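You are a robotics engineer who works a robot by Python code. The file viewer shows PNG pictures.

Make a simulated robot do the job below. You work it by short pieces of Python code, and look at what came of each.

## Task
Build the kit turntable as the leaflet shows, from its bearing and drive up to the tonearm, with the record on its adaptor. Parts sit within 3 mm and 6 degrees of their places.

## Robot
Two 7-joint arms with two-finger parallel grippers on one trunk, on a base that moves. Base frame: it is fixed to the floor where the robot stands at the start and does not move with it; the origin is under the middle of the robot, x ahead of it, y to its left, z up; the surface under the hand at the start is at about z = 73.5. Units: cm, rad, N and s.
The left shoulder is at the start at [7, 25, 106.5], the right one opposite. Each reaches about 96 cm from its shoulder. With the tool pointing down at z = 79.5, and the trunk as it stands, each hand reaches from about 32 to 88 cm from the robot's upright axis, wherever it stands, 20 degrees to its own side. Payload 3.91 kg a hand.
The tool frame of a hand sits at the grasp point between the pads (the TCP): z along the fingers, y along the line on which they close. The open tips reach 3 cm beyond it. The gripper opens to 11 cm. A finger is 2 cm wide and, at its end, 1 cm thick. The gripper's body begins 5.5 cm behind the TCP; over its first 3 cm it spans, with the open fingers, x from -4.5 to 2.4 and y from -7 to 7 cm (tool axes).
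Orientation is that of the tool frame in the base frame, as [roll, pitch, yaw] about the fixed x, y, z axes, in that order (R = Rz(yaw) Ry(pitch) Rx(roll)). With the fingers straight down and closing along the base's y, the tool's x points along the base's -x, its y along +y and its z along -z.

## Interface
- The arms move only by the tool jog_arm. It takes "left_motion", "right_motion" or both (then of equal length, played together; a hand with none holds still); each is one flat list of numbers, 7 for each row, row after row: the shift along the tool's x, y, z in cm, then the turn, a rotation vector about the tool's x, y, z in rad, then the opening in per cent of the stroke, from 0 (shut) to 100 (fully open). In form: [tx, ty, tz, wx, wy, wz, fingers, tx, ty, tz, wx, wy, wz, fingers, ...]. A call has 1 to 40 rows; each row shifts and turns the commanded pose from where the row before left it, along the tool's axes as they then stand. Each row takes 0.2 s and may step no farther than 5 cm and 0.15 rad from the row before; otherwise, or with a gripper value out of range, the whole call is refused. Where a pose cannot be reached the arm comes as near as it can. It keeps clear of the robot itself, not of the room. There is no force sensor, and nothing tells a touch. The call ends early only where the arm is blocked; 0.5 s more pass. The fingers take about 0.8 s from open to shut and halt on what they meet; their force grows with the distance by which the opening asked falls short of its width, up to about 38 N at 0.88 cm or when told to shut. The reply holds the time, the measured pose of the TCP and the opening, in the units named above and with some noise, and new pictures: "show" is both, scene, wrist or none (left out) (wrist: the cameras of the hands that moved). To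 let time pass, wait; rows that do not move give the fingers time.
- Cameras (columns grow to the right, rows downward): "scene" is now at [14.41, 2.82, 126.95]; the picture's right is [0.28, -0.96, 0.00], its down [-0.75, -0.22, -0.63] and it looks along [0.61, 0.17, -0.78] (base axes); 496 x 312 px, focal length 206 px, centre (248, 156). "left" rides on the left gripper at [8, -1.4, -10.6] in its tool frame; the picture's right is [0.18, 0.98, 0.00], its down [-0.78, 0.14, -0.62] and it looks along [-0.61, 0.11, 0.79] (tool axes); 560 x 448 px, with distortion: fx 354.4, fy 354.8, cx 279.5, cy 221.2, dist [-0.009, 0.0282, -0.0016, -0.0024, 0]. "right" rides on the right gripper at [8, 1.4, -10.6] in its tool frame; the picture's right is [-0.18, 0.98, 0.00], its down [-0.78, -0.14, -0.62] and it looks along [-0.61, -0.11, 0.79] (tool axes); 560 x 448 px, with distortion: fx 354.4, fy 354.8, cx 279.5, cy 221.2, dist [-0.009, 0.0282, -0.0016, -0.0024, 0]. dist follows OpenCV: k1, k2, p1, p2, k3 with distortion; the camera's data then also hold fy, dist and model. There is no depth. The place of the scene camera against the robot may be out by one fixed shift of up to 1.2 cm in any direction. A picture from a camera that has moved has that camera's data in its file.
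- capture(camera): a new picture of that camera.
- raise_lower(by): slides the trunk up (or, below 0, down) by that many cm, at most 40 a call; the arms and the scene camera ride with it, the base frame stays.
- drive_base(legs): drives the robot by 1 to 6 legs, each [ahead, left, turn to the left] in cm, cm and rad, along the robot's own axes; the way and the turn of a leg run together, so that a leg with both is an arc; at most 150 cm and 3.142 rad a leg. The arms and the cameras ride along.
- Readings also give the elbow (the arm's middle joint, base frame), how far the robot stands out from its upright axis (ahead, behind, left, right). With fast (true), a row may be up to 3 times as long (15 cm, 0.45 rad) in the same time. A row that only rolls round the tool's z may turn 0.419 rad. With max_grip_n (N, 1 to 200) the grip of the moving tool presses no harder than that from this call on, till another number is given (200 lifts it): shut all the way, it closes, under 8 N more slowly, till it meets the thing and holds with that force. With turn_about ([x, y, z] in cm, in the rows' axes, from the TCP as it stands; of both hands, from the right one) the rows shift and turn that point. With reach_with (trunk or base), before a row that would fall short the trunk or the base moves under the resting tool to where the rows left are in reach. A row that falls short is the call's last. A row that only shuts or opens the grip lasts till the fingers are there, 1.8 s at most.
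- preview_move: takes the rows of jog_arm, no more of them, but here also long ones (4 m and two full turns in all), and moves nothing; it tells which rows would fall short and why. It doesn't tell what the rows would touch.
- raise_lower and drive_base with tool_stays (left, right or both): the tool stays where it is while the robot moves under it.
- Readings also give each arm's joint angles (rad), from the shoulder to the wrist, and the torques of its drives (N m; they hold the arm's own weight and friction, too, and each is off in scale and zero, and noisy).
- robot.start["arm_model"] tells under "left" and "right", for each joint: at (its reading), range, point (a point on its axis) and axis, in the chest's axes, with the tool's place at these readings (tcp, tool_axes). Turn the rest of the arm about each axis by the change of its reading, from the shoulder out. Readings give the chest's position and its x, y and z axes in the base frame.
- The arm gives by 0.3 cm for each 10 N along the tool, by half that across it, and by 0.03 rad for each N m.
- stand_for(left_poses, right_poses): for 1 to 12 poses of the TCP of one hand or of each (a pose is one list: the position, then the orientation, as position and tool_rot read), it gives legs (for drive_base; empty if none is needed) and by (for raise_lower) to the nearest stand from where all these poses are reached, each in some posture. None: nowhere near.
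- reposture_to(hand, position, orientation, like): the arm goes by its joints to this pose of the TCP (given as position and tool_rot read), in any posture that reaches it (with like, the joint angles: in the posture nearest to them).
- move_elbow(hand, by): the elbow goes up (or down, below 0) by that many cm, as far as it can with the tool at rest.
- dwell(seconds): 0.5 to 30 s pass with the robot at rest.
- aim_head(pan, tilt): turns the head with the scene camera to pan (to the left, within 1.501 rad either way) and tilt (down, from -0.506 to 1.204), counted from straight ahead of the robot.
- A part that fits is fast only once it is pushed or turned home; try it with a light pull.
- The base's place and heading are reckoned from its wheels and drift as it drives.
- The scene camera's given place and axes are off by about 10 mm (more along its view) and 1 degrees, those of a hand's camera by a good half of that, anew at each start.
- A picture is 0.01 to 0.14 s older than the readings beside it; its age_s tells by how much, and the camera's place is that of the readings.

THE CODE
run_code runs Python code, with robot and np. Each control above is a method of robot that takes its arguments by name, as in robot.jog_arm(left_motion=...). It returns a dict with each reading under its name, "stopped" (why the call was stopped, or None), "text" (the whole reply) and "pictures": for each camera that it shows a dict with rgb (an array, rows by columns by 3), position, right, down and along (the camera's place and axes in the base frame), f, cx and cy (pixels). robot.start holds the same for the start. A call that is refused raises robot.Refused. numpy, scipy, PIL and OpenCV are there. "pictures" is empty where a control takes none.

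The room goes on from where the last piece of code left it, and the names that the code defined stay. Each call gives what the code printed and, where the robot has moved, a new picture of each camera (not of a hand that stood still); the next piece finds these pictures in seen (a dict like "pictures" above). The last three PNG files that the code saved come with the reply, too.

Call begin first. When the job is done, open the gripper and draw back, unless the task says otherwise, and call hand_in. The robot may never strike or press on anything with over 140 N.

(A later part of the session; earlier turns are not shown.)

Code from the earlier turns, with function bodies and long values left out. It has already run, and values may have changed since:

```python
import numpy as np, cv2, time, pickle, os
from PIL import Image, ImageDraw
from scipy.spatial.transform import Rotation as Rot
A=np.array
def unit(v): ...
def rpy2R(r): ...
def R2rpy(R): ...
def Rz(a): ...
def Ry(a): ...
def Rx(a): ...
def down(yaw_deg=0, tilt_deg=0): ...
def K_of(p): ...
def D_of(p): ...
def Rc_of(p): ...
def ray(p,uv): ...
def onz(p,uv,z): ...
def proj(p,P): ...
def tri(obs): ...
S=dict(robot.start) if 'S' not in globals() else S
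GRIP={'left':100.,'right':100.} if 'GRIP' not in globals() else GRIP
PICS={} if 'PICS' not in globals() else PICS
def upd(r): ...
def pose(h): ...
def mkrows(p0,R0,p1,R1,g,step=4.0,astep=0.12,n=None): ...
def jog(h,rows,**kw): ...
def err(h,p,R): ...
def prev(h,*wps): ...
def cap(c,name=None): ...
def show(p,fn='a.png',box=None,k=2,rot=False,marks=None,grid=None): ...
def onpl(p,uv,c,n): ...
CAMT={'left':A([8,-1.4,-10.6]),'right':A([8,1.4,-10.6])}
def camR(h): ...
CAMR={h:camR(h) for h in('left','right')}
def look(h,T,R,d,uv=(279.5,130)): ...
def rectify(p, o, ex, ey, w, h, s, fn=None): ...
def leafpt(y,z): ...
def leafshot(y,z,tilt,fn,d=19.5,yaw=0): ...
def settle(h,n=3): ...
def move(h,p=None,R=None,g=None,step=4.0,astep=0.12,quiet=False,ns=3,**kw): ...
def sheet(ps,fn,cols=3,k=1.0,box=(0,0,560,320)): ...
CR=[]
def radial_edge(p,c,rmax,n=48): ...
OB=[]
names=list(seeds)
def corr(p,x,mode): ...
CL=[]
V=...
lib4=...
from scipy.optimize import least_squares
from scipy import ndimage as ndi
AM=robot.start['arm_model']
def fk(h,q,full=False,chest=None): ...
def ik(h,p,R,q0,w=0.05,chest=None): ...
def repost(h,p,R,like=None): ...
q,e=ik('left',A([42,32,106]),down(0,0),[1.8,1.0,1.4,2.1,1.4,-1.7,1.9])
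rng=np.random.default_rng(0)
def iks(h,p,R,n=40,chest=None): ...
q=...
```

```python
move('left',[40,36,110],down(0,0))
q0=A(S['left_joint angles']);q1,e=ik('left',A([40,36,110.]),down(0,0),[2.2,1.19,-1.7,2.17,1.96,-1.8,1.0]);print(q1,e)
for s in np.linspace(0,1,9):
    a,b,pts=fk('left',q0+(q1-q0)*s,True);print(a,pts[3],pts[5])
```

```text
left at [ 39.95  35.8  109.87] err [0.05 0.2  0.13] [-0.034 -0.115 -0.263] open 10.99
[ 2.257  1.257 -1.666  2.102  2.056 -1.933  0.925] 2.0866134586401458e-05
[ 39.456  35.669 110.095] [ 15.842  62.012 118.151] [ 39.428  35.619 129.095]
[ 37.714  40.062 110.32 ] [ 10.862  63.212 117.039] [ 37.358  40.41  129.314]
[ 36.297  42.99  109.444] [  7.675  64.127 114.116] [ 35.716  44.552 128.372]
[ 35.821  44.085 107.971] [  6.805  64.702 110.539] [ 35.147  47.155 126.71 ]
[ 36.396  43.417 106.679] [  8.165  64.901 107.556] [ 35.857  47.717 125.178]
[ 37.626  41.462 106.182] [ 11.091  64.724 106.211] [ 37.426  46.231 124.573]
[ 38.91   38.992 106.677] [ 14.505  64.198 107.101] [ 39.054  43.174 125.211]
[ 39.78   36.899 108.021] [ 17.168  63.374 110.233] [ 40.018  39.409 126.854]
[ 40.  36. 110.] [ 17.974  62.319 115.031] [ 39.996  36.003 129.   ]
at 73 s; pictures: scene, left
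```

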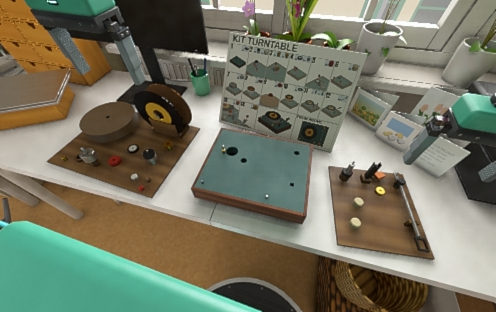

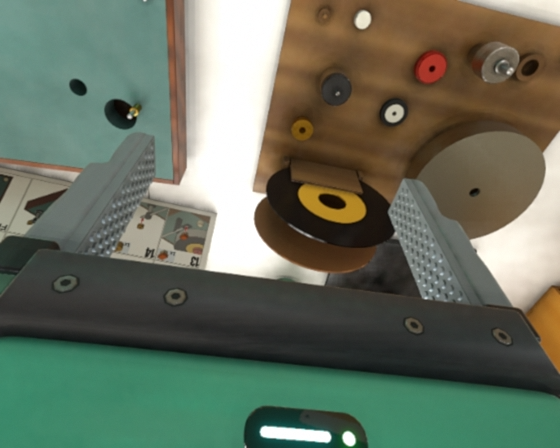

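```python
repost('left',[40,36,110],down(0,0),q1)
move('left',[42,22,104],down(0,0))
for yaw,tilt,P in V:
    move('left',P,down(yaw,tilt),quiet=True);print(S['left_elbow'],S['left_joint angles'])
    CL.append(cap('left','CL%d'%len(CL)))
sheet(CL,'a.png',cols=4,k=0.75)
move('left',[42,22,100],down(0,0))
```

```text
left [ 39.97  36.01 110.08] [2.183, 1.262, -1.562, 2.108, 2.063, -1.962, 0.951] [18.38, 62.77, 114.15] None
left at [ 41.9   21.82 103.86] err [0.1  0.18 0.14] [-0.206 -0.172 -0.148] open 10.99
left at [49.74  9.74 99.42] err [ 0.43  -0.382  0.162] [-0.259  0.089  0.481] open 10.99
[40.0, 44.45, 118.11] [1.918, 0.559, -1.686, 1.852, 2.033, -1.613, 1.269]
[37.48, 48.61, 115.92] [1.883, 0.682, -1.66, 2.129, 1.759, -1.478, 0.916]
[41.18, 42.42, 117.63] [1.885, 0.499, -1.648, 1.869, 1.908, -1.724, 0.309]
[37.18, 50.57, 111.98] [1.759, 0.744, -1.548, 2.032, 1.777, -1.564, -0.269]
[39.17, 46.08, 117.07] [1.89, 0.613, -1.627, 2.304, 1.585, -1.52, 1.686]
[39.9, 45.27, 116.5] [1.866, 0.586, -1.651, 2.087, 1.744, -1.562, 2.016]
[37.51, 49.47, 114.71] [1.824, 0.705, -1.618, 1.934, 1.929, -1.494, 2.269]
[39.72, 44.83, 118.38] [1.927, 0.567, -1.719, 1.932, 1.861, -1.506, 2.998]
[44.19, 31.9, 119.3] [1.918, 0.223, -1.765, 1.883, 1.738, -1.6, 2.651]
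[44.4, 32.52, 118.41] [1.883, 0.234, -1.698, 2.063, 1.693, -1.511, 2.416]
[45.31, 35.5, 111.2] [1.7, 0.311, -1.562, 1.288, 2.08, -1.812, 1.222]
[39.04, 44.69, 120.09] [1.97, 0.562, -1.494, 1.857, 2.058, -1.78, 1.187]
[40.48, 44.59, 116.99] [1.897, 0.559, -1.868, 1.487, 2.082, -1.852, 0.548]
[27.5, 58.1, 115.91] [2.021, 1.023, -1.836, 2.295, 1.819, -1.515, 0.883]
left at [39.09 15.11 91.08] err [-1.09 -3.11 -1.08] [-0.997 -6.857  5.148] open 10.99
t: 111.2
left_position: [39.09, 15.11, 91.08]
left_tool_rot: [3.129, 0.316, 3.047]
left_opening: 10.99
left_joint angles: [1.965, 0.773, -1.862, 2.517, 1.401, -1.372, 1.663]
left_joint torques: [16.11, -1.45, 7.21, -1.57, -0.35, -0.02, -0.02]
left_elbow: [34.65, 51.72, 117.25]
left hand out of reach, approached as far as the arm can: row 4 (row 4: joint 4 at its end (1 is at the shoulder); short b
Traceback (most recent call last):
  File "code17", line 5, in <module>
    move('left',P,down(yaw,tilt),quiet=True);print(S['left_elbow'],S['left_joint angles'])
    ~~~~^^^^^^^^^^^^^^^^^^^^^^^^^^^^^^^^^^^^
RuntimeError: move fell short
at 111 s; pictures: scene, left
```

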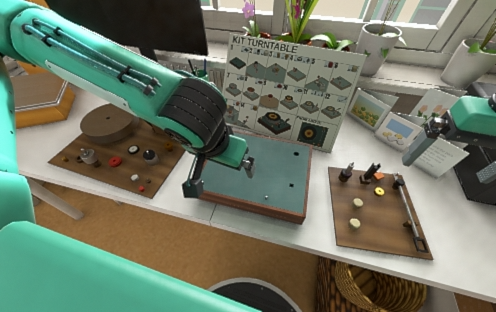

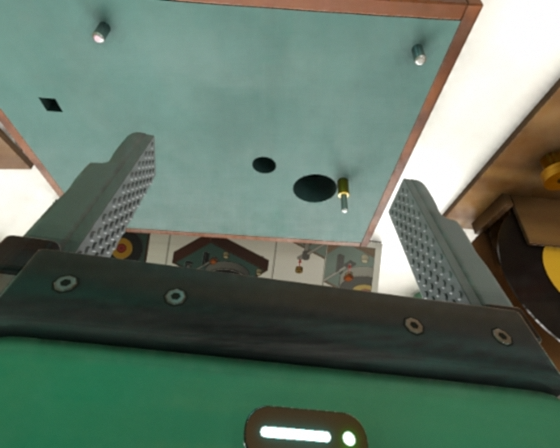

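```python
settle('left');CL.append(cap('left','CL%d'%len(CL)))
for yaw,tilt,P in V[-2:]:
    move('left',P,down(yaw,tilt),quiet=True)
    CL.append(cap('left','CL%d'%len(CL)))
sheet(CL,'a.png',cols=4,k=0.75)
move('left',[44,22,98],down(0,0))
move('left',[42,46,96],down(0,0));p=cap('left','TL0');show(p,'b.png',box=(0,0,560,320),k=2.7,rot=True)
move('left',[42,62,96],down(0,0));p=cap('left','TL1');show(p,'c.png',box=(0,0,560,320),k=2.7,rot=True)
print(S['left_elbow'],S['left_joint angles'])
```

```text
left at [44.12 22.07 98.06] err [-0.12 -0.07 -0.06] [ 0.492  0.    -0.091] open 10.99
left at [42.11 46.22 95.5 ] err [-0.11 -0.22  0.5 ] [-0.034  0.057  0.091] open 10.99
left at [41.87 61.94 96.17] err [ 0.13  0.06 -0.17] [0.091 0.057 0.206] open 10.99
[6.14, 64.97, 105.45] [1.948, 1.648, -1.679, 1.789, 1.597, -1.834, 0.143]
at 120 s; pictures: scene, left, a.png, b.png, c.png
```

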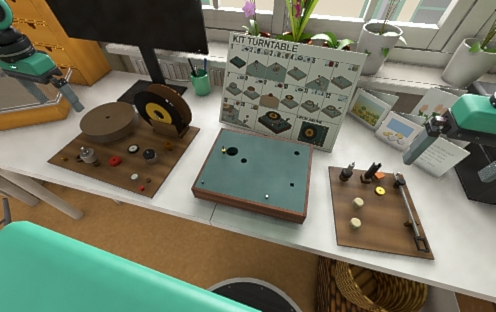

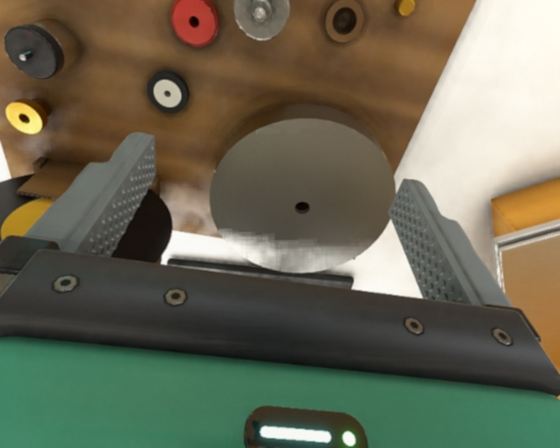

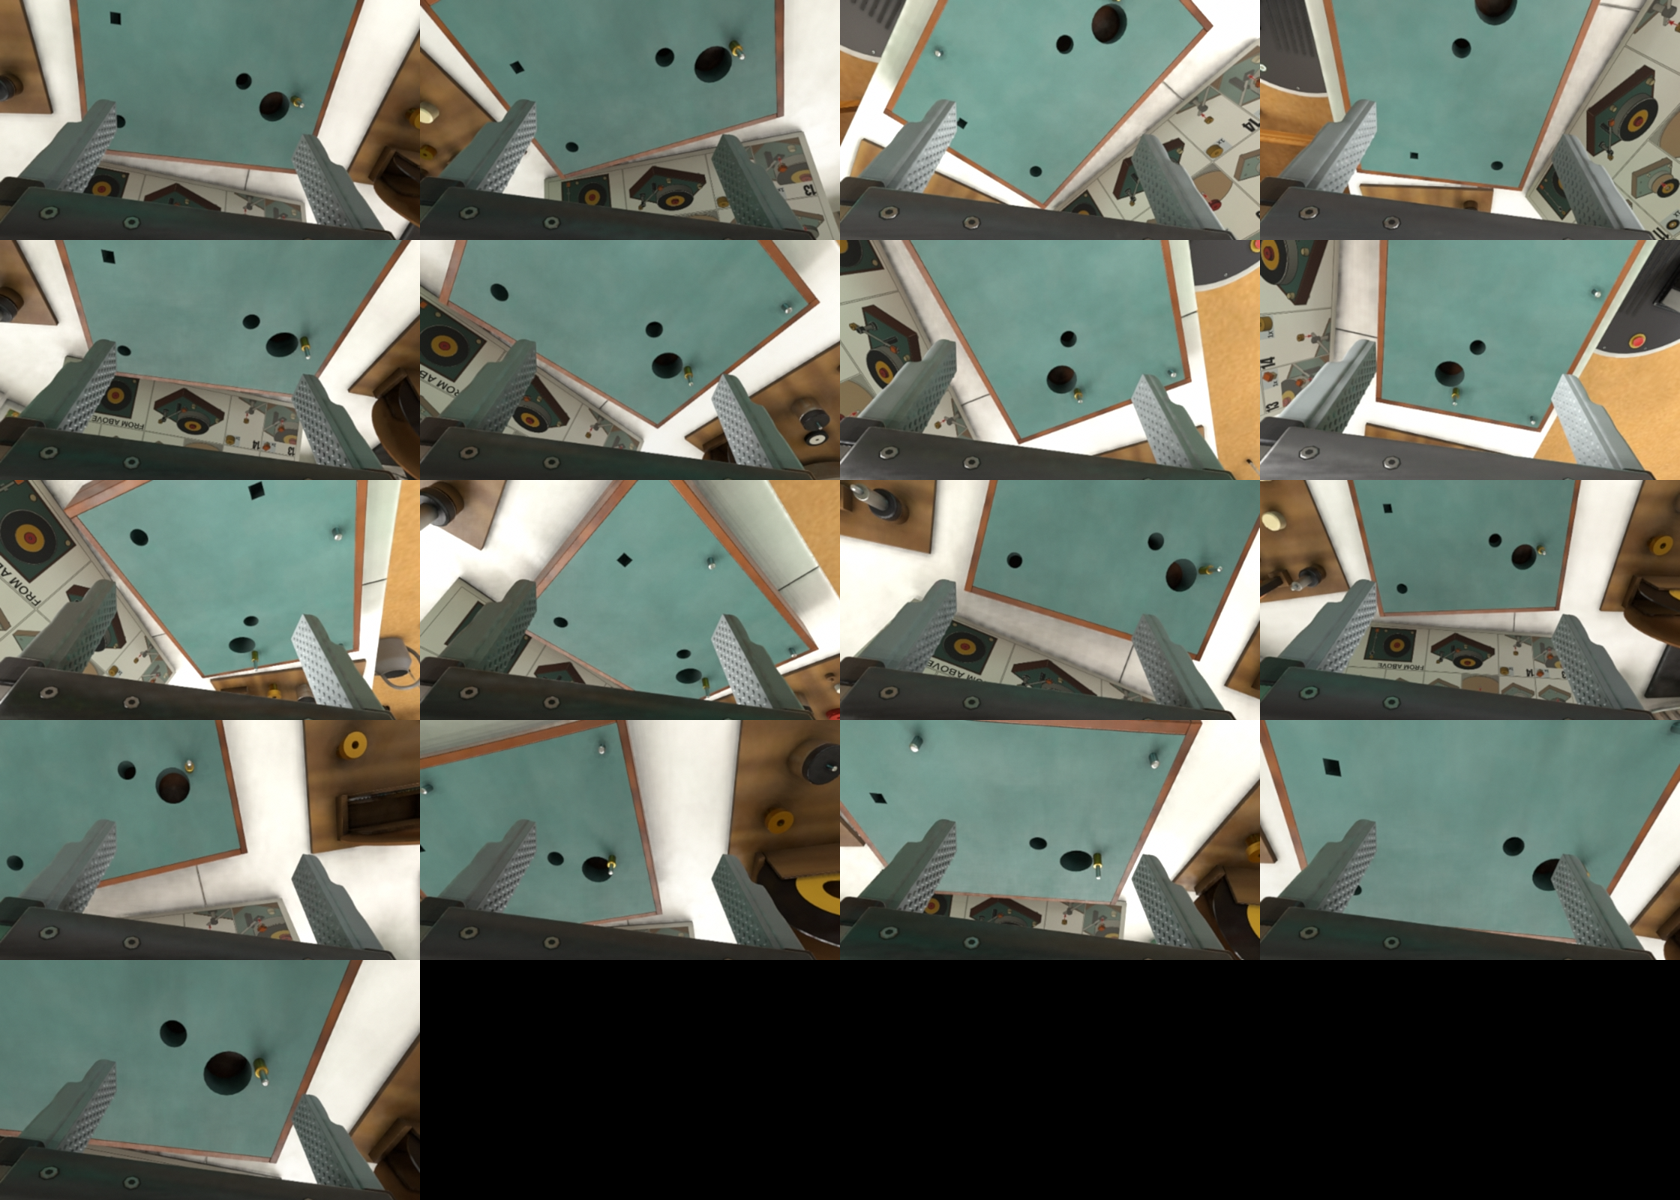

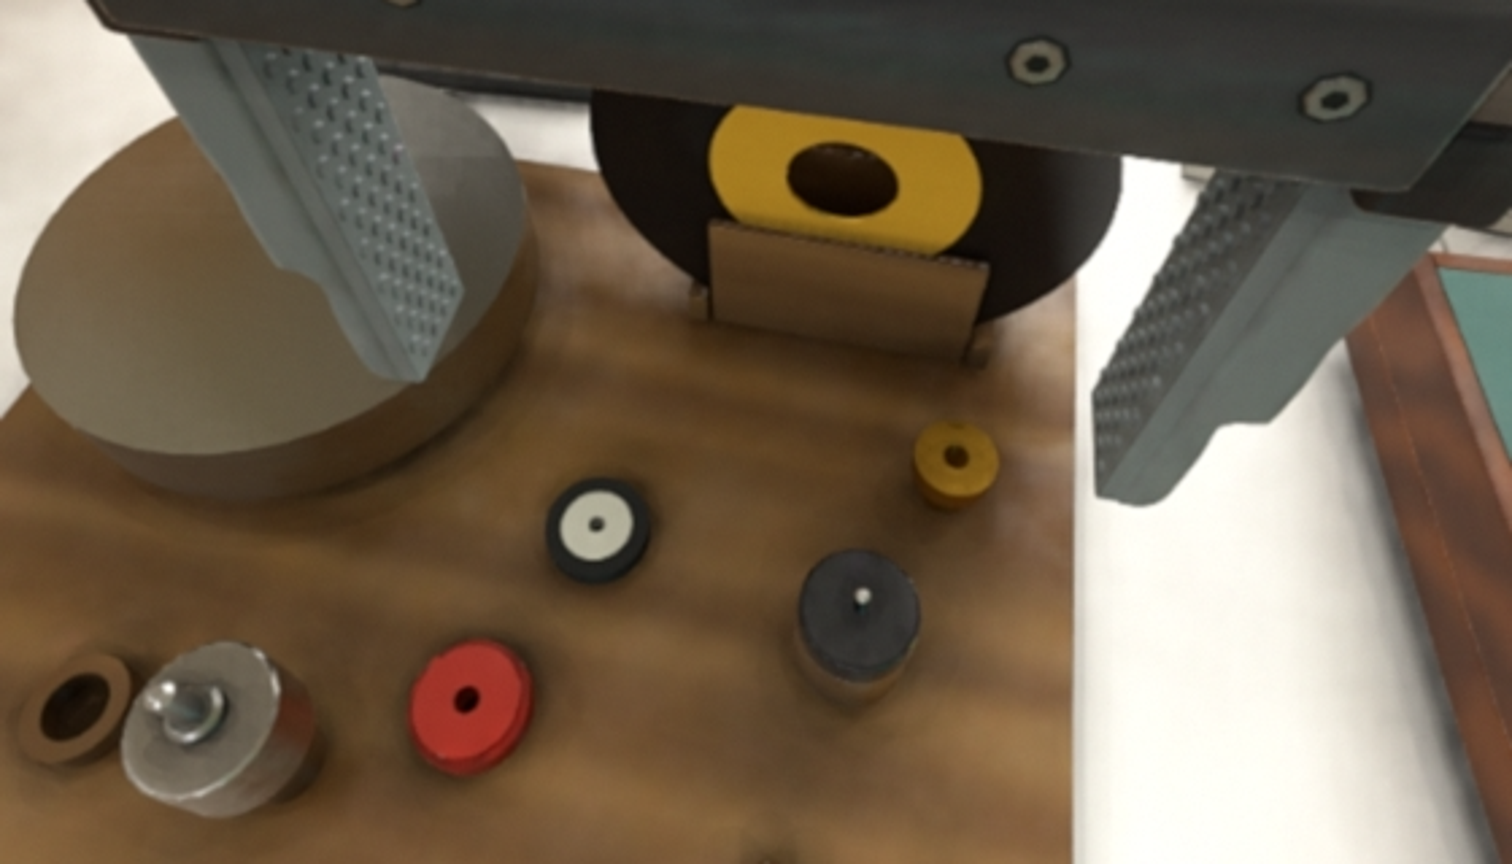

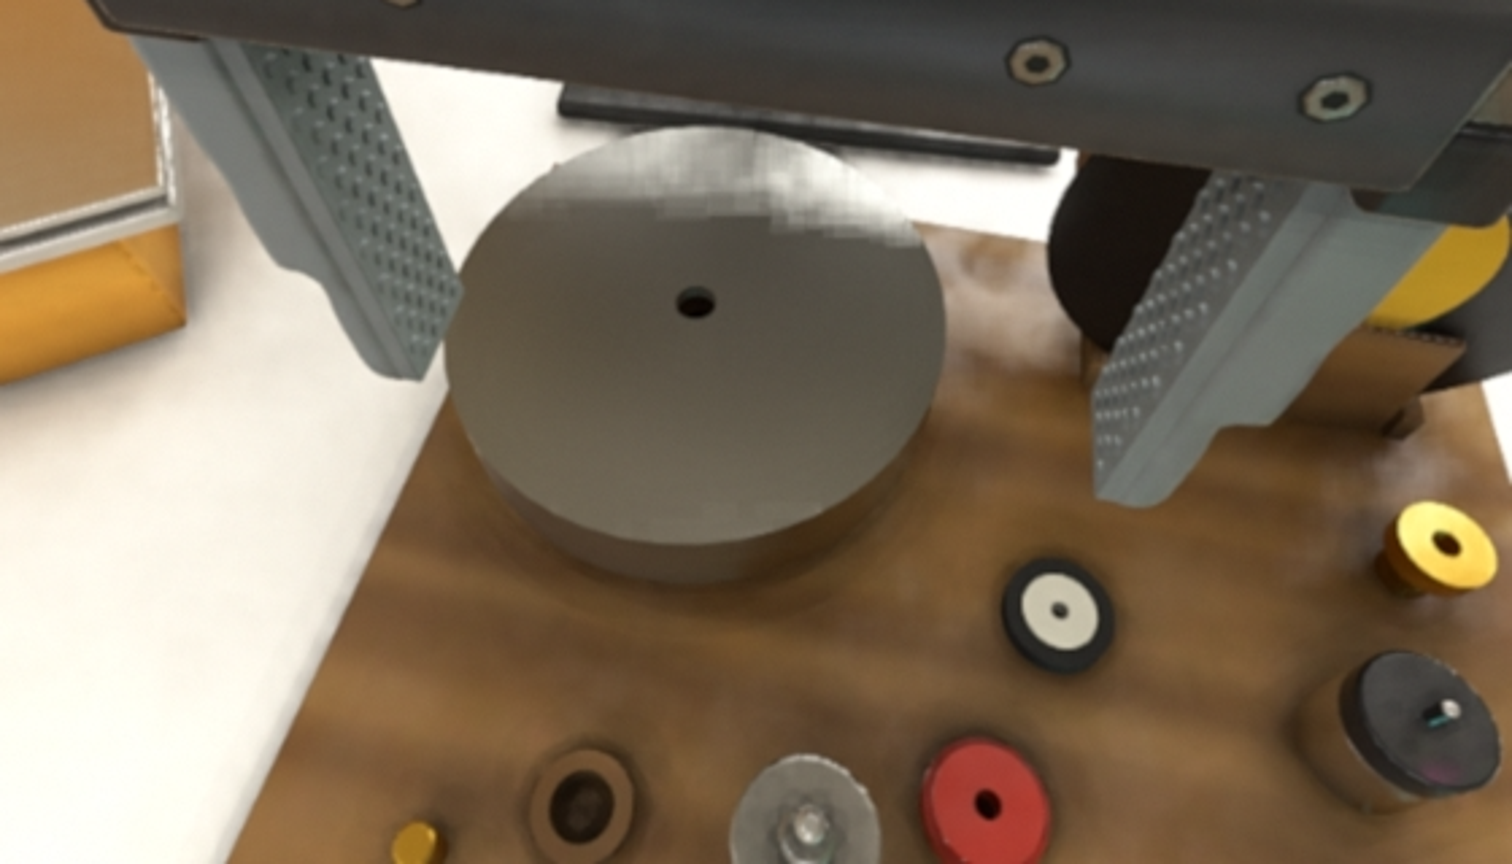

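```python
lib5=r'''
def gmask(h):
    m=np.ones((448,560),np.uint8)
    if h=='right': polys=[[(0,315),(58,232),(86,212),(106,178),(134,176),(153,214),(100,340),(0,350)],[(407,130),(419,124),(441,126),(467,158),(493,160),(560,225),(560,285),(470,290),(406,180)],[(0,343),(560,270),(560,448),(0,448)]]
    else: polys=[[(0,234),(35,232),(88,162),(106,160),(130,130),(157,132),(157,182),(112,262),(0,260)],[(386,212),(403,177),(424,178),(441,212),(457,217),(515,305),(420,305)],[(0,245),(530,305),(560,340),(560,448),(0,448)]]
    for q in polys: cv2.fillPoly(m,[A(q,np.int32)],0)
    m[:2]=0;m[:,:2]=0;m[:,-2:]=0
    return cv2.erode(m,np.ones((9,9),np.uint8),borderValue=0)
GM={h:gmask(h) for h in('left','right')}
def fproj(p,P):
    Q=(A(P,float).reshape(-1,3)-A(p['position']))@(p['R'] if 'R' in p else Rc_of(p))
    z=np.maximum(Q[:,2],1e-3);x=Q[:,0]/z;y=Q[:,1]/z;k1,k2,p1,p2,k3=D_of(p);r2=np.minimum(x*x+y*y,4);f=1+k1*r2+k2*r2*r2
    return np.c_[(x*f+2*p1*x*y+p2*(r2+2*x*x))*p['f']+p['cx'],(y*f+p1*(r2+2*y*y)+2*p2*x*y)*p.get('fy',p['f'])+p['cy']]
def setpose(p,o,R):
    q=dict(p);q['position']=A(o,float);q['R']=R;q['right'],q['down'],q['along']=R.T;return q
def find_edges(p,P,T,search=4,mask=None,thr=4,fn=None):
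    # P model points, T tangents (3D). returns ok, measured uv, normals
    uv=fproj(p,P);t=fproj(p,A(P)+0.02*A(T))-uv;t/=np.linalg.norm(t,axis=1)[:,None]+1e-9;n=np.c_[-t[:,1],t[:,0]]
    H,W=p['rgb'].shape[:2]
    ok=(uv[:,0]>2)&(uv[:,0]<W-3)&(uv[:,1]>2)&(uv[:,1]<H-3)
    if mask is not None: ok&=mask[np.clip(uv[:,1].astype(int),0,H-1),np.clip(uv[:,0].astype(int),0,W-1)]>0
    s=np.arange(-search-1.5,search+1.51,0.25);img=p['rgb'].astype('f4');pr=0
    if fn is not None: img=fn(img)
    for w in(-1,0,1):
        q=(uv[:,None]+s[None,:,None]*n[:,None]+w*t[:,None]).astype('f4')
        pr=pr+cv2.remap(img,q[...,0],q[...,1],cv2.INTER_CUBIC,borderMode=cv2.BORDER_REPLICATE).reshape(len(uv),len(s),-1)/3
    g=np.linalg.norm(ndi.gaussian_filter1d(pr,2.0,axis=1,order=1,mode='nearest'),axis=2)*4
    gw=g*np.exp(-0.5*(s/(search*0.9))**2);gw[:,np.abs(s)>search]=0
    pk=np.zeros_like(g,bool);pk[:,1:-1]=(g[:,1:-1]>=g[:,:-2])&(g[:,1:-1]>g[:,2:]);gw[~pk]=0
    i=np.clip(gw.argmax(1),1,len(s)-2);k=np.arange(len(i));a,b,c_=g[k,i-1],g[k,i],g[k,i+1]
    d=s[i]+0.25*np.clip(0.5*(a-c_)/(a-2*b+c_-1e-9),-1,1);ok&=(b>thr)&(gw[k,i]>0)
    return ok,uv+d[:,None]*n,n
def circ(c,r,n=40,a0=0,a1=2*np.pi,ex=(1,0,0),ey=(0,1,0)):
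    a=a0+(np.arange(n)+.5)*(a1-a0)/n;ex=A(ex,float);ey=A(ey,float)
    return A(c,float)+r*(np.cos(a)[:,None]*ex+np.sin(a)[:,None]*ey), -np.sin(a)[:,None]*ex+np.cos(a)[:,None]*ey
def seg(a,b,n=20,m=0.05):
    a=A(a,float);b=A(b,float);return a+np.linspace(m,1-m,n)[:,None]*(b-a),np.tile(unit(b-a),(n,1))
def cat(L): return np.vstack([a for a,b in L]),np.vstack([b for a,b in L])
def rect(c,w,h,yaw,n=20,m=0.05):
    Q=A(c,float)+A([[-w,-h,0],[w,-h,0],[w,h,0],[-w,h,0]])/2@Rz(yaw).T
    return cat([seg(Q[i],Q[(i+1)%4],n,m) for i in range(4)])
def rawpose(p):
    # mean of the two (independently noisy) readings, as a tool pose
    h=p['cam'];Rt=(p['Rraw'] if 'Rraw' in p else Rc_of(p))@CAMR[h].T;o=p.get('oraw',p['position'])
    R=Rot.from_matrix(A([Rt,p['tR']])).mean().as_matrix()
    oc=(A(o)+p['tp']+p['tR']@CAMT[h])/2
    return oc-R@CAMT[h],R
def withmount(p,x):
    h=p['cam'];t,R=p['raw'] if 'raw' in p else rawpose(p)
    q=setpose(p,t+R@(CAMT[h]+x[:3]),R@CAMR[h]@Rot.from_rotvec(x[3:6]).as_matrix());q['raw']=(t,R);return q
def nudge(p,d):
    R=p['R'];return setpose(p,p['position']+d[:3],Rot.from_rotvec(d[3:6]).as_matrix()@R)
'''
open('lib5.py','w').write(lib5); exec(lib5)
# refine nominal mounts by averaging
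for h,L in(('right',CR),('left',CL)):
    CAMT[h]=np.mean([p['tR'].T@(p['position']-p['tp']) for p in L],0)
    CAMR[h]=Rot.from_matrix(A([p['tR'].T@Rc_of(p) for p in L])).mean().as_matrix();print(h,CAMT[h],np.std([p['tR'].T@(p['position']-p['tp']) for p in L],0))
# rough point-based start
ob=[('R',i,n_,c_) for n_,i,c_,_ in OB]
for i,n_,uv in [(9,'bear',(213,209)),(9,'mot',(270,206)),(10,'bear',(143,119)),(10,'mot',(204,117)),(11,'bear',(317,60)),(11,'sq',(167,76)),(11,'piv',(220,170)),(12,'piv',(264,121)),(12,'bear',(460,15)),(13,'sq',(295,115)),(13,'piv',(243,220)),(14,'sq',(345,26)),(14,'piv',(213,137)),(14,'bear',(393,181)),(15,'sq',(152,150)),(15,'bear',(369,151)),(17,'bear',(208,111)),(17,'mot',(305,137)),(18,'piv',(291,223)),(18,'sq',(236,18))]: ob.append(('R',i,n_,A(uv,float)))
for i,n_,uv in [(0,'bear',(243,81)),(0,'mot',(274,106)),(0,'sq',(115,18)),(1,'bear',(665,57)),(1,'sq',(517,67)),(1,'piv',(572,147)),(2,'bear',(1065,44)),(2,'piv',(1036,171)),(3,'bear',(1461,48)),(3,'piv',(1497,165)),(3,'sq',(1414,155)),(4,'bear',(251,321)),(4,'sq',(108,257)),(5,'bear',(654,329)),(5,'piv',(499,292)),(6,'bear',(1068,339)),(6,'mot',(1062,380)),(7,'bear',(1477,347)),(7,'mot',(1450,374)),(8,'piv',(139,537)),(8,'sq',(256,490)),(8,'bear',(251,621)),(9,'sq',(624,559)),(9,'piv',(561,622)),(10,'piv',(1014,560)),(10,'bear',(1156,541)),(11,'sq',(1388,508)),(11,'piv',(1402,589)),(11,'bear',(1495,540)),(12,'bear',(127,770)),(13,'bear',(556,859)),(14,'bear',(1038,843)),(14,'sq',(878,798)),(15,'sq',(1332,767)),(15,'bear',(1513,846)),(16,'bear',(173,1033))]:
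    ob.append(('L',i,n_,A([uv[0]%420,uv[1]%240])/0.75))
def f(x):
    ps={'R':[withmount(p,x[:6]) for p in CR],'L':[withmount(p,x[6:12]) for p in CL]}
    return np.concatenate([fproj(ps[s_][i],x[12+3*names.index(n_):15+3*names.index(n_)])[0]-c_ for s_,i,n_,c_ in ob])
s=least_squares(f,np.r_[np.zeros(12),48.2,14,79,55.9,-1.1,79,44,-1.4,79,51,18.5,79],loss='soft_l1')
print(s.x[:3],np.degrees(s.x[3:6]),s.x[6:9],np.degrees(s.x[9:12]),s.x[12:].reshape(-1,3),np.sqrt(np.mean(s.fun**2)))
MX={'right':s.x[:6].copy(),'left':s.x[6:12].copy()};H0=s.x[12:].reshape(-1,3)
z=H0[:,2].mean()
Image.fromarray(np.hstack([rectify(withmount(CR[11],MX['right']),[65,30,z],[0,-1,0],[-1,0,0],40,34,18),rectify(withmount(CR[9],MX['right']),[65,30,z],[0,-1,0],[-1,0,0],40,34,18)])).save('a.png')
```

```text
right [  7.983   1.413 -10.533] [0.073 0.092 0.081]
left [  8.013  -1.441 -10.579] [0.087 0.08  0.067]
[-0.629  0.109  0.991] [0.127 0.65  0.564] [ 0.065  0.051 -0.618] [ 0.537 -0.082 -0.364] [[48.498 14.101 79.684]
 [55.825 -0.108 79.71 ]
 [44.633 -0.588 79.695]
 [50.752 18.544 79.618]] 0.5811626694539054
at 120 s; pictures: a.png
```

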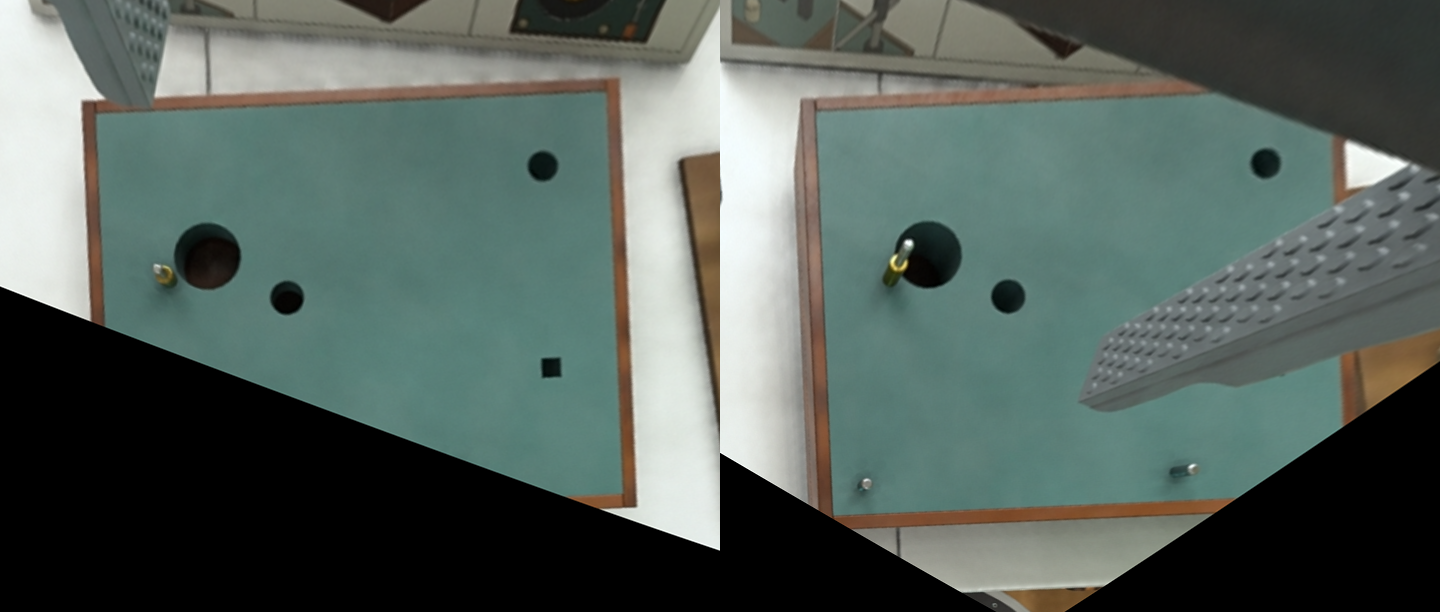

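```python
from scipy.sparse import lil_matrix
def plmodel(m):
    z=m[0]
    L=[circ([m[1],m[2],z],m[3],24),circ([m[4],m[5],z],m[6],24),circ([m[7],m[8],z],m[9],40),rect([m[10],m[11],z],m[12],m[12],m[17],5,0.2),rect([m[13],m[14],z+m[18]],m[15],m[16],m[17],24)]
    return cat(L)
m0=A([79.68,48.5,14.1,.92,55.82,-.11,.83,50.75,18.54,1.83,44.63,-.59,1.08,48.14,10.03,22.4,28.4,np.radians(2.3),0])
ALL=CR+CL
for p in ALL: p['raw']=rawpose(p)
NV=len(ALL);x=np.r_[MX['right'],MX['left'],m0,np.zeros(6*NV)];o0=12+len(m0)
def vp(x,i):
    p=ALL[i];return nudge(withmount(p,x[:6] if p['cam']=='right' else x[6:12]),x[o0+6*i:o0+6*i+6])
for it,se in enumerate([5,3,2,1.5]):
    P,T=plmodel(x[12:o0]);E=[find_edges(vp(x,i),P,T,se,GM[ALL[i]['cam']]) for i in range(NV)]
    def f(x):
        P,T=plmodel(x[12:o0]);r=[]
        for i in range(NV):
            ok,uv,n=E[i];e=((fproj(vp(x,i),P[ok])-uv[ok])*n[ok]).sum(1)/0.5
            r.append(np.sign(e)*np.sqrt(np.log1p(e*e)));d=x[o0+6*i:o0+6*i+6];r.append(np.r_[d[:3]/0.045,d[3:]/0.0013])
        return np.concatenate(r)
    Sp=lil_matrix((len(f(x)),len(x)));k=0
    for i in range(NV):
        n_=E[i][0].sum()+6;Sp[k:k+n_,:o0]=1;Sp[k:k+n_,o0+6*i:o0+6*i+6]=1;k+=n_
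    from scipy.optimize._numdiff import approx_derivative,group_columns
    gr=group_columns(Sp.tocsr())
    s=least_squares(f,x,jac=lambda x:approx_derivative(f,x,sparsity=(Sp.tocsr(),gr),abs_step=1e-6,method='2-point').toarray(),x_scale='jac',max_nfev=12);x=s.x
    print(it,np.sqrt(np.mean(s.fun**2)),x[:3],np.degrees(x[3:6]),x[6:9],np.degrees(x[9:12]))
print(x[12:o0]);D=x[o0:].reshape(-1,6);print(D[:,:3].std(0),np.degrees(D[:,3:].std(0)))
cov=np.linalg.inv(s.jac.T@s.jac);sd=np.sqrt(np.diag(cov));print(sd[:o0])
print(np.c_[D[:,:3],np.degrees(D[:,3:])])
MX={'right':x[:6].copy(),'left':x[6:12].copy()};PL=x[12:o0].copy()
```

```text
0 0.48025217325556113 [-0.694  0.096  0.955] [0.286 0.654 0.524] [ 0.138 -0.05  -0.534] [ 0.355  0.088 -0.42 ]
1 0.3458481083873472 [-0.691  0.097  0.953] [0.278 0.657 0.519] [ 0.14  -0.048 -0.535] [ 0.349  0.088 -0.429]
2 0.3148989886560619 [-0.688  0.099  0.945] [0.275 0.653 0.522] [ 0.147 -0.048 -0.54 ] [ 0.336  0.084 -0.427]
3 0.3068930877802191 [-0.688  0.1    0.944] [0.274 0.652 0.525] [ 0.148 -0.048 -0.541] [ 0.333  0.083 -0.426]
[79.71  48.508 14.086  0.93  55.837 -0.109  0.825 50.813 18.522  1.846 44.648 -0.593  1.064 48.168 10.071 22.365 28.371  0.044 -0.012]
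[0.031 0.026 0.033] [0.038 0.039 0.038]
[0.022 0.023 0.056 0.    0.001 0.001 0.025 0.025 0.058 0.001 0.001 0.001 0.042 0.014 0.015 0.002 0.017 0.019 0.002 0.016 0.017 0.003 0.019 0.019 0.004 0.014
 0.014 0.026 0.032 0.001 0.004]
[[ 0.012  0.037  0.072  0.078 -0.038  0.008]
 [ 0.015 -0.037  0.034 -0.053 -0.087  0.029]
 [-0.022  0.002 -0.006  0.002 -0.03   0.018]
 [ 0.004  0.02   0.025 -0.001 -0.024  0.018]
 [ 0.024 -0.012 -0.039 -0.019 -0.008 -0.049]
 [-0.015  0.017 -0.011 -0.004  0.025  0.04 ]
 [ 0.004 -0.023 -0.055  0.037  0.004  0.016]
 [-0.044  0.006 -0.013 -0.024  0.033 -0.104]
 [-0.026  0.064  0.079  0.036 -0.015 -0.01 ]
 [-0.012 -0.001 -0.02   0.069  0.017  0.039]
 [-0.035  0.005 -0.072  0.049  0.041 -0.018]
 [ 0.02   0.     0.024  0.01  -0.07   0.036]
 [-0.008  0.044  0.025  0.039  0.02   0.009]
 [-0.01   0.022  0.033 -0.049 -0.02   0.01 ]
 [ 0.022 -0.024 -0.038 -0.046  0.019 -0.001]
 [ 0.033 -0.041 -0.025 -0.008  0.046 -0.031]
 [ 0.031 -0.033 -0.006 -0.037  0.013 -0.042]
 [-0.001  0.026 -0.006 -0.022 -0.018  0.021]
 [-0.054  0.026  0.002  0.025  0.007 -0.05 ]
 [-0.014 -0.015 -0.018 -0.043  0.008  0.02 ]
 [ 0.026 -0.001 -0.026  0.056 -0.045 -0.026]
 [ 0.003  0.02   0.015  0.057 -0.045  0.009]
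 [ 0.072 -0.021  0.014  0.028 -0.061  0.048]
 [-0.057  0.022 -0.021  0.001 -0.048  0.025]
 [-0.058 -0.015  0.03  -0.021  0.047 -0.014]
 [ 0.028 -0.003  0.014  0.004 -0.048 -0.014]
 [ 0.017  0.001 -0.027 -0.008 -0.046  0.039]
 [-0.014  0.031 -0.007 -0.061  0.057  0.015]
 [-0.026 -0.019  0.012 -0.06  -0.032 -0.032]
 [ 0.016 -0.003  0.029  0.005  0.002 -0.084]
 [ 0.007 -0.032  0.016 -0.056 -0.038  0.044]
 [-0.038  0.026 -0.018  0.038  0.059 -0.064]
 [ 0.03  -0.022 -0.018 -0.028 -0.024  0.034]
 [-0.017 -0.002  0.06   0.007 -0.081  0.042]
 [ 0.064 -0.009 -0.013 -0.033 -0.05   0.004]
 [ 0.023 -0.058 -0.046 -0.036  0.007 -0.052]]
at 120 s; pictures: none, as the robot has not moved
```

```python
lib6=r'''
def cap(c,name=None):
    r=robot.capture(camera=c);upd(r);p=r['pictures'][c];p['cam']=c
    if c!='scene':
        p['tp'],p['tR']=pose(c); p['open']=S[c+'_opening'];p['q']=S[c+'_joint angles'];p['raw']=rawpose(p);p=withmount(p,MX[c])
    if name: PICS[name]=p; pickle.dump(p,open('pic_%s.pkl'%name,'wb'))
    return p
def toolcam(p):
    # the picture with its camera pose in the tool's own frame
    h=p['cam'];x=MX[h];return setpose(p,CAMT[h]+x[:3],CAMR[h]@Rot.from_rotvec(x[3:6]).as_matrix())
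def look(h,T,R,d,uv=(279.5,130)):
    v=R@CAMR[h]@unit([(uv[0]-279.5)/354.4,(uv[1]-221.2)/354.8,1])
    return A(T,float)-d*v-R@(CAMT[h]+MX[h][:3])
'''
open('lib6.py','w').write(lib6); exec(lib6)
pickle.dump((MX,PL,CAMT,CAMR),open('cal.pkl','wb'))
for i,p in enumerate(ALL): PICS[('CR%d'%i) if i<len(CR) else 'CL%d'%(i-len(CR))]=vp(x,i)
for k in('TL0','TL1','R0','P0'): PICS[k]=withmount(PICS[k],MX[PICS[k]['cam']])
ims=[]
for k in('CR17','CL16'):
    q=toolcam(PICS[k]);mk=[]
    for sy in(-1,1):
        mk.append(fproj(q,[[1,5.5*sy,-3],[1,5.5*sy,3],[-1,5.5*sy,3],[-1,5.5*sy,-3]]));mk.append(fproj(q,[[1,5.5*sy,3],[1,6.5*sy,3]]))
    for box in((40,110,200,300),(370,110,530,300)): ims.append(show(q,None,box=box,k=4,marks=mk,grid=20))
sheet(ims,'a.png',cols=2)
```

```text
at 120 s; pictures: a.png
```

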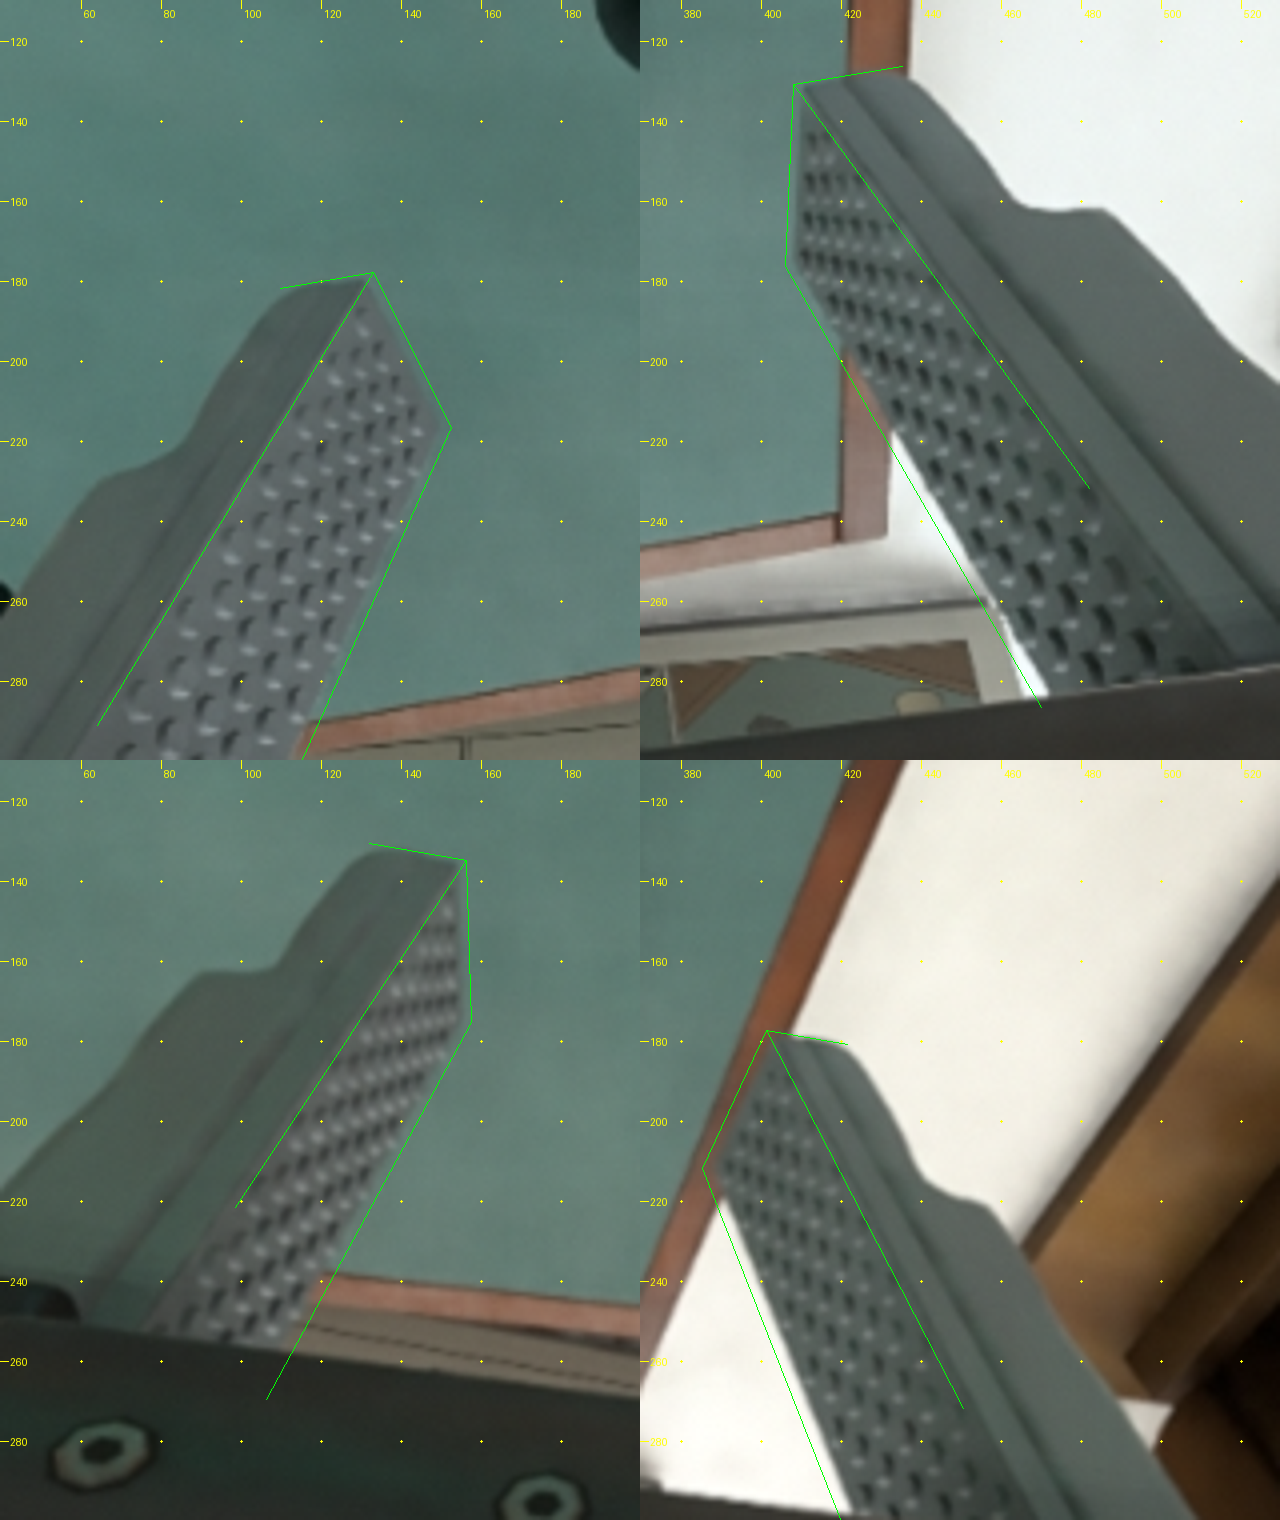

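```python
lib7=r'''
def reach(h,*wps):
    p0,R0=pose(h);rows=[]
    for p,R in wps:
        p=A(p,float);rows+=mkrows(p0,R0,p,R,GRIP[h],step=6,astep=0.2);p0,R0=p,R
    t=robot.preview_move(**{h+'_motion':[float(x) for row in rows for x in row]})['text']
    ok=t.startswith('every row is in reach')
    if not ok: print('PREVIEW',t[:500])
    return ok
def views(h,L,pre):
    out=[]
    for yaw,tilt,P in L:
        if not reach(h,(P,down(yaw,tilt))): continue
        move(h,P,down(yaw,tilt),quiet=True);n=sum(k.startswith(pre) for k in PICS);out.append(cap(h,pre+str(n)));print(pre+str(n),yaw,tilt,P,S[h+'_elbow'],S[h+'_joint angles'])
    return out
'''
open('lib7.py','w').write(lib7); exec(lib7)
o=views('left',[(0,0,(37,64,90)),(10,30,(35,64,88)),(-60,15,(39,62,91)),(-80,15,(40,48,90)),(0,0,(37,43,88)),(0,0,(46,43,89)),(15,30,(37,41,86)),(70,20,(42,37,88))],'TL')
sheet(o[:4],'a.png',cols=2,k=1.6);sheet(o[4:],'b.png',cols=2,k=1.6)
```

```text
TL2 0 0 (37, 64, 90) [-0.12, 64.51, 103.66] [1.868, 1.806, -1.723, 1.876, 1.543, -1.717, 0.07]
TL3 10 30 (35, 64, 88) [-10.82, 60.21, 98.33] [1.969, 2.128, -1.819, 2.105, 1.353, -1.241, 0.175]
TL4 -60 15 (39, 62, 91) [-0.09, 64.42, 102.92] [1.932, 1.819, -1.759, 1.82, 1.747, -1.609, -1.012]
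TL5 -80 15 (40, 48, 90) [4.17, 65.16, 104.62] [1.881, 1.698, -1.782, 2.093, 1.799, -1.531, -0.993]
TL6 0 0 (37, 43, 88) [6.87, 65.11, 105.65] [1.742, 1.623, -1.693, 2.306, 1.599, -1.611, 0.684]
TL7 0 0 (46, 43, 89) [15.44, 63.77, 107.27] [1.707, 1.408, -1.656, 2.073, 1.613, -1.599, 0.665]
PREVIEW left hand would fall short: row 3 (row 3: joint 4 at its end (1 is at the shoulder); short by 1.6 cm and 0.087 rad; the last pose is in reach with the trunk moved by 10.0 cm; with reach_with the robot looks for a place from which the rows are in reach)
TL8 70 20 (42, 37, 88) [20.64, 62.52, 107.77] [1.744, 1.267, -1.751, 2.361, 1.332, -1.765, 2.295]
at 135 s; pictures: scene, left, a.png, b.png
```

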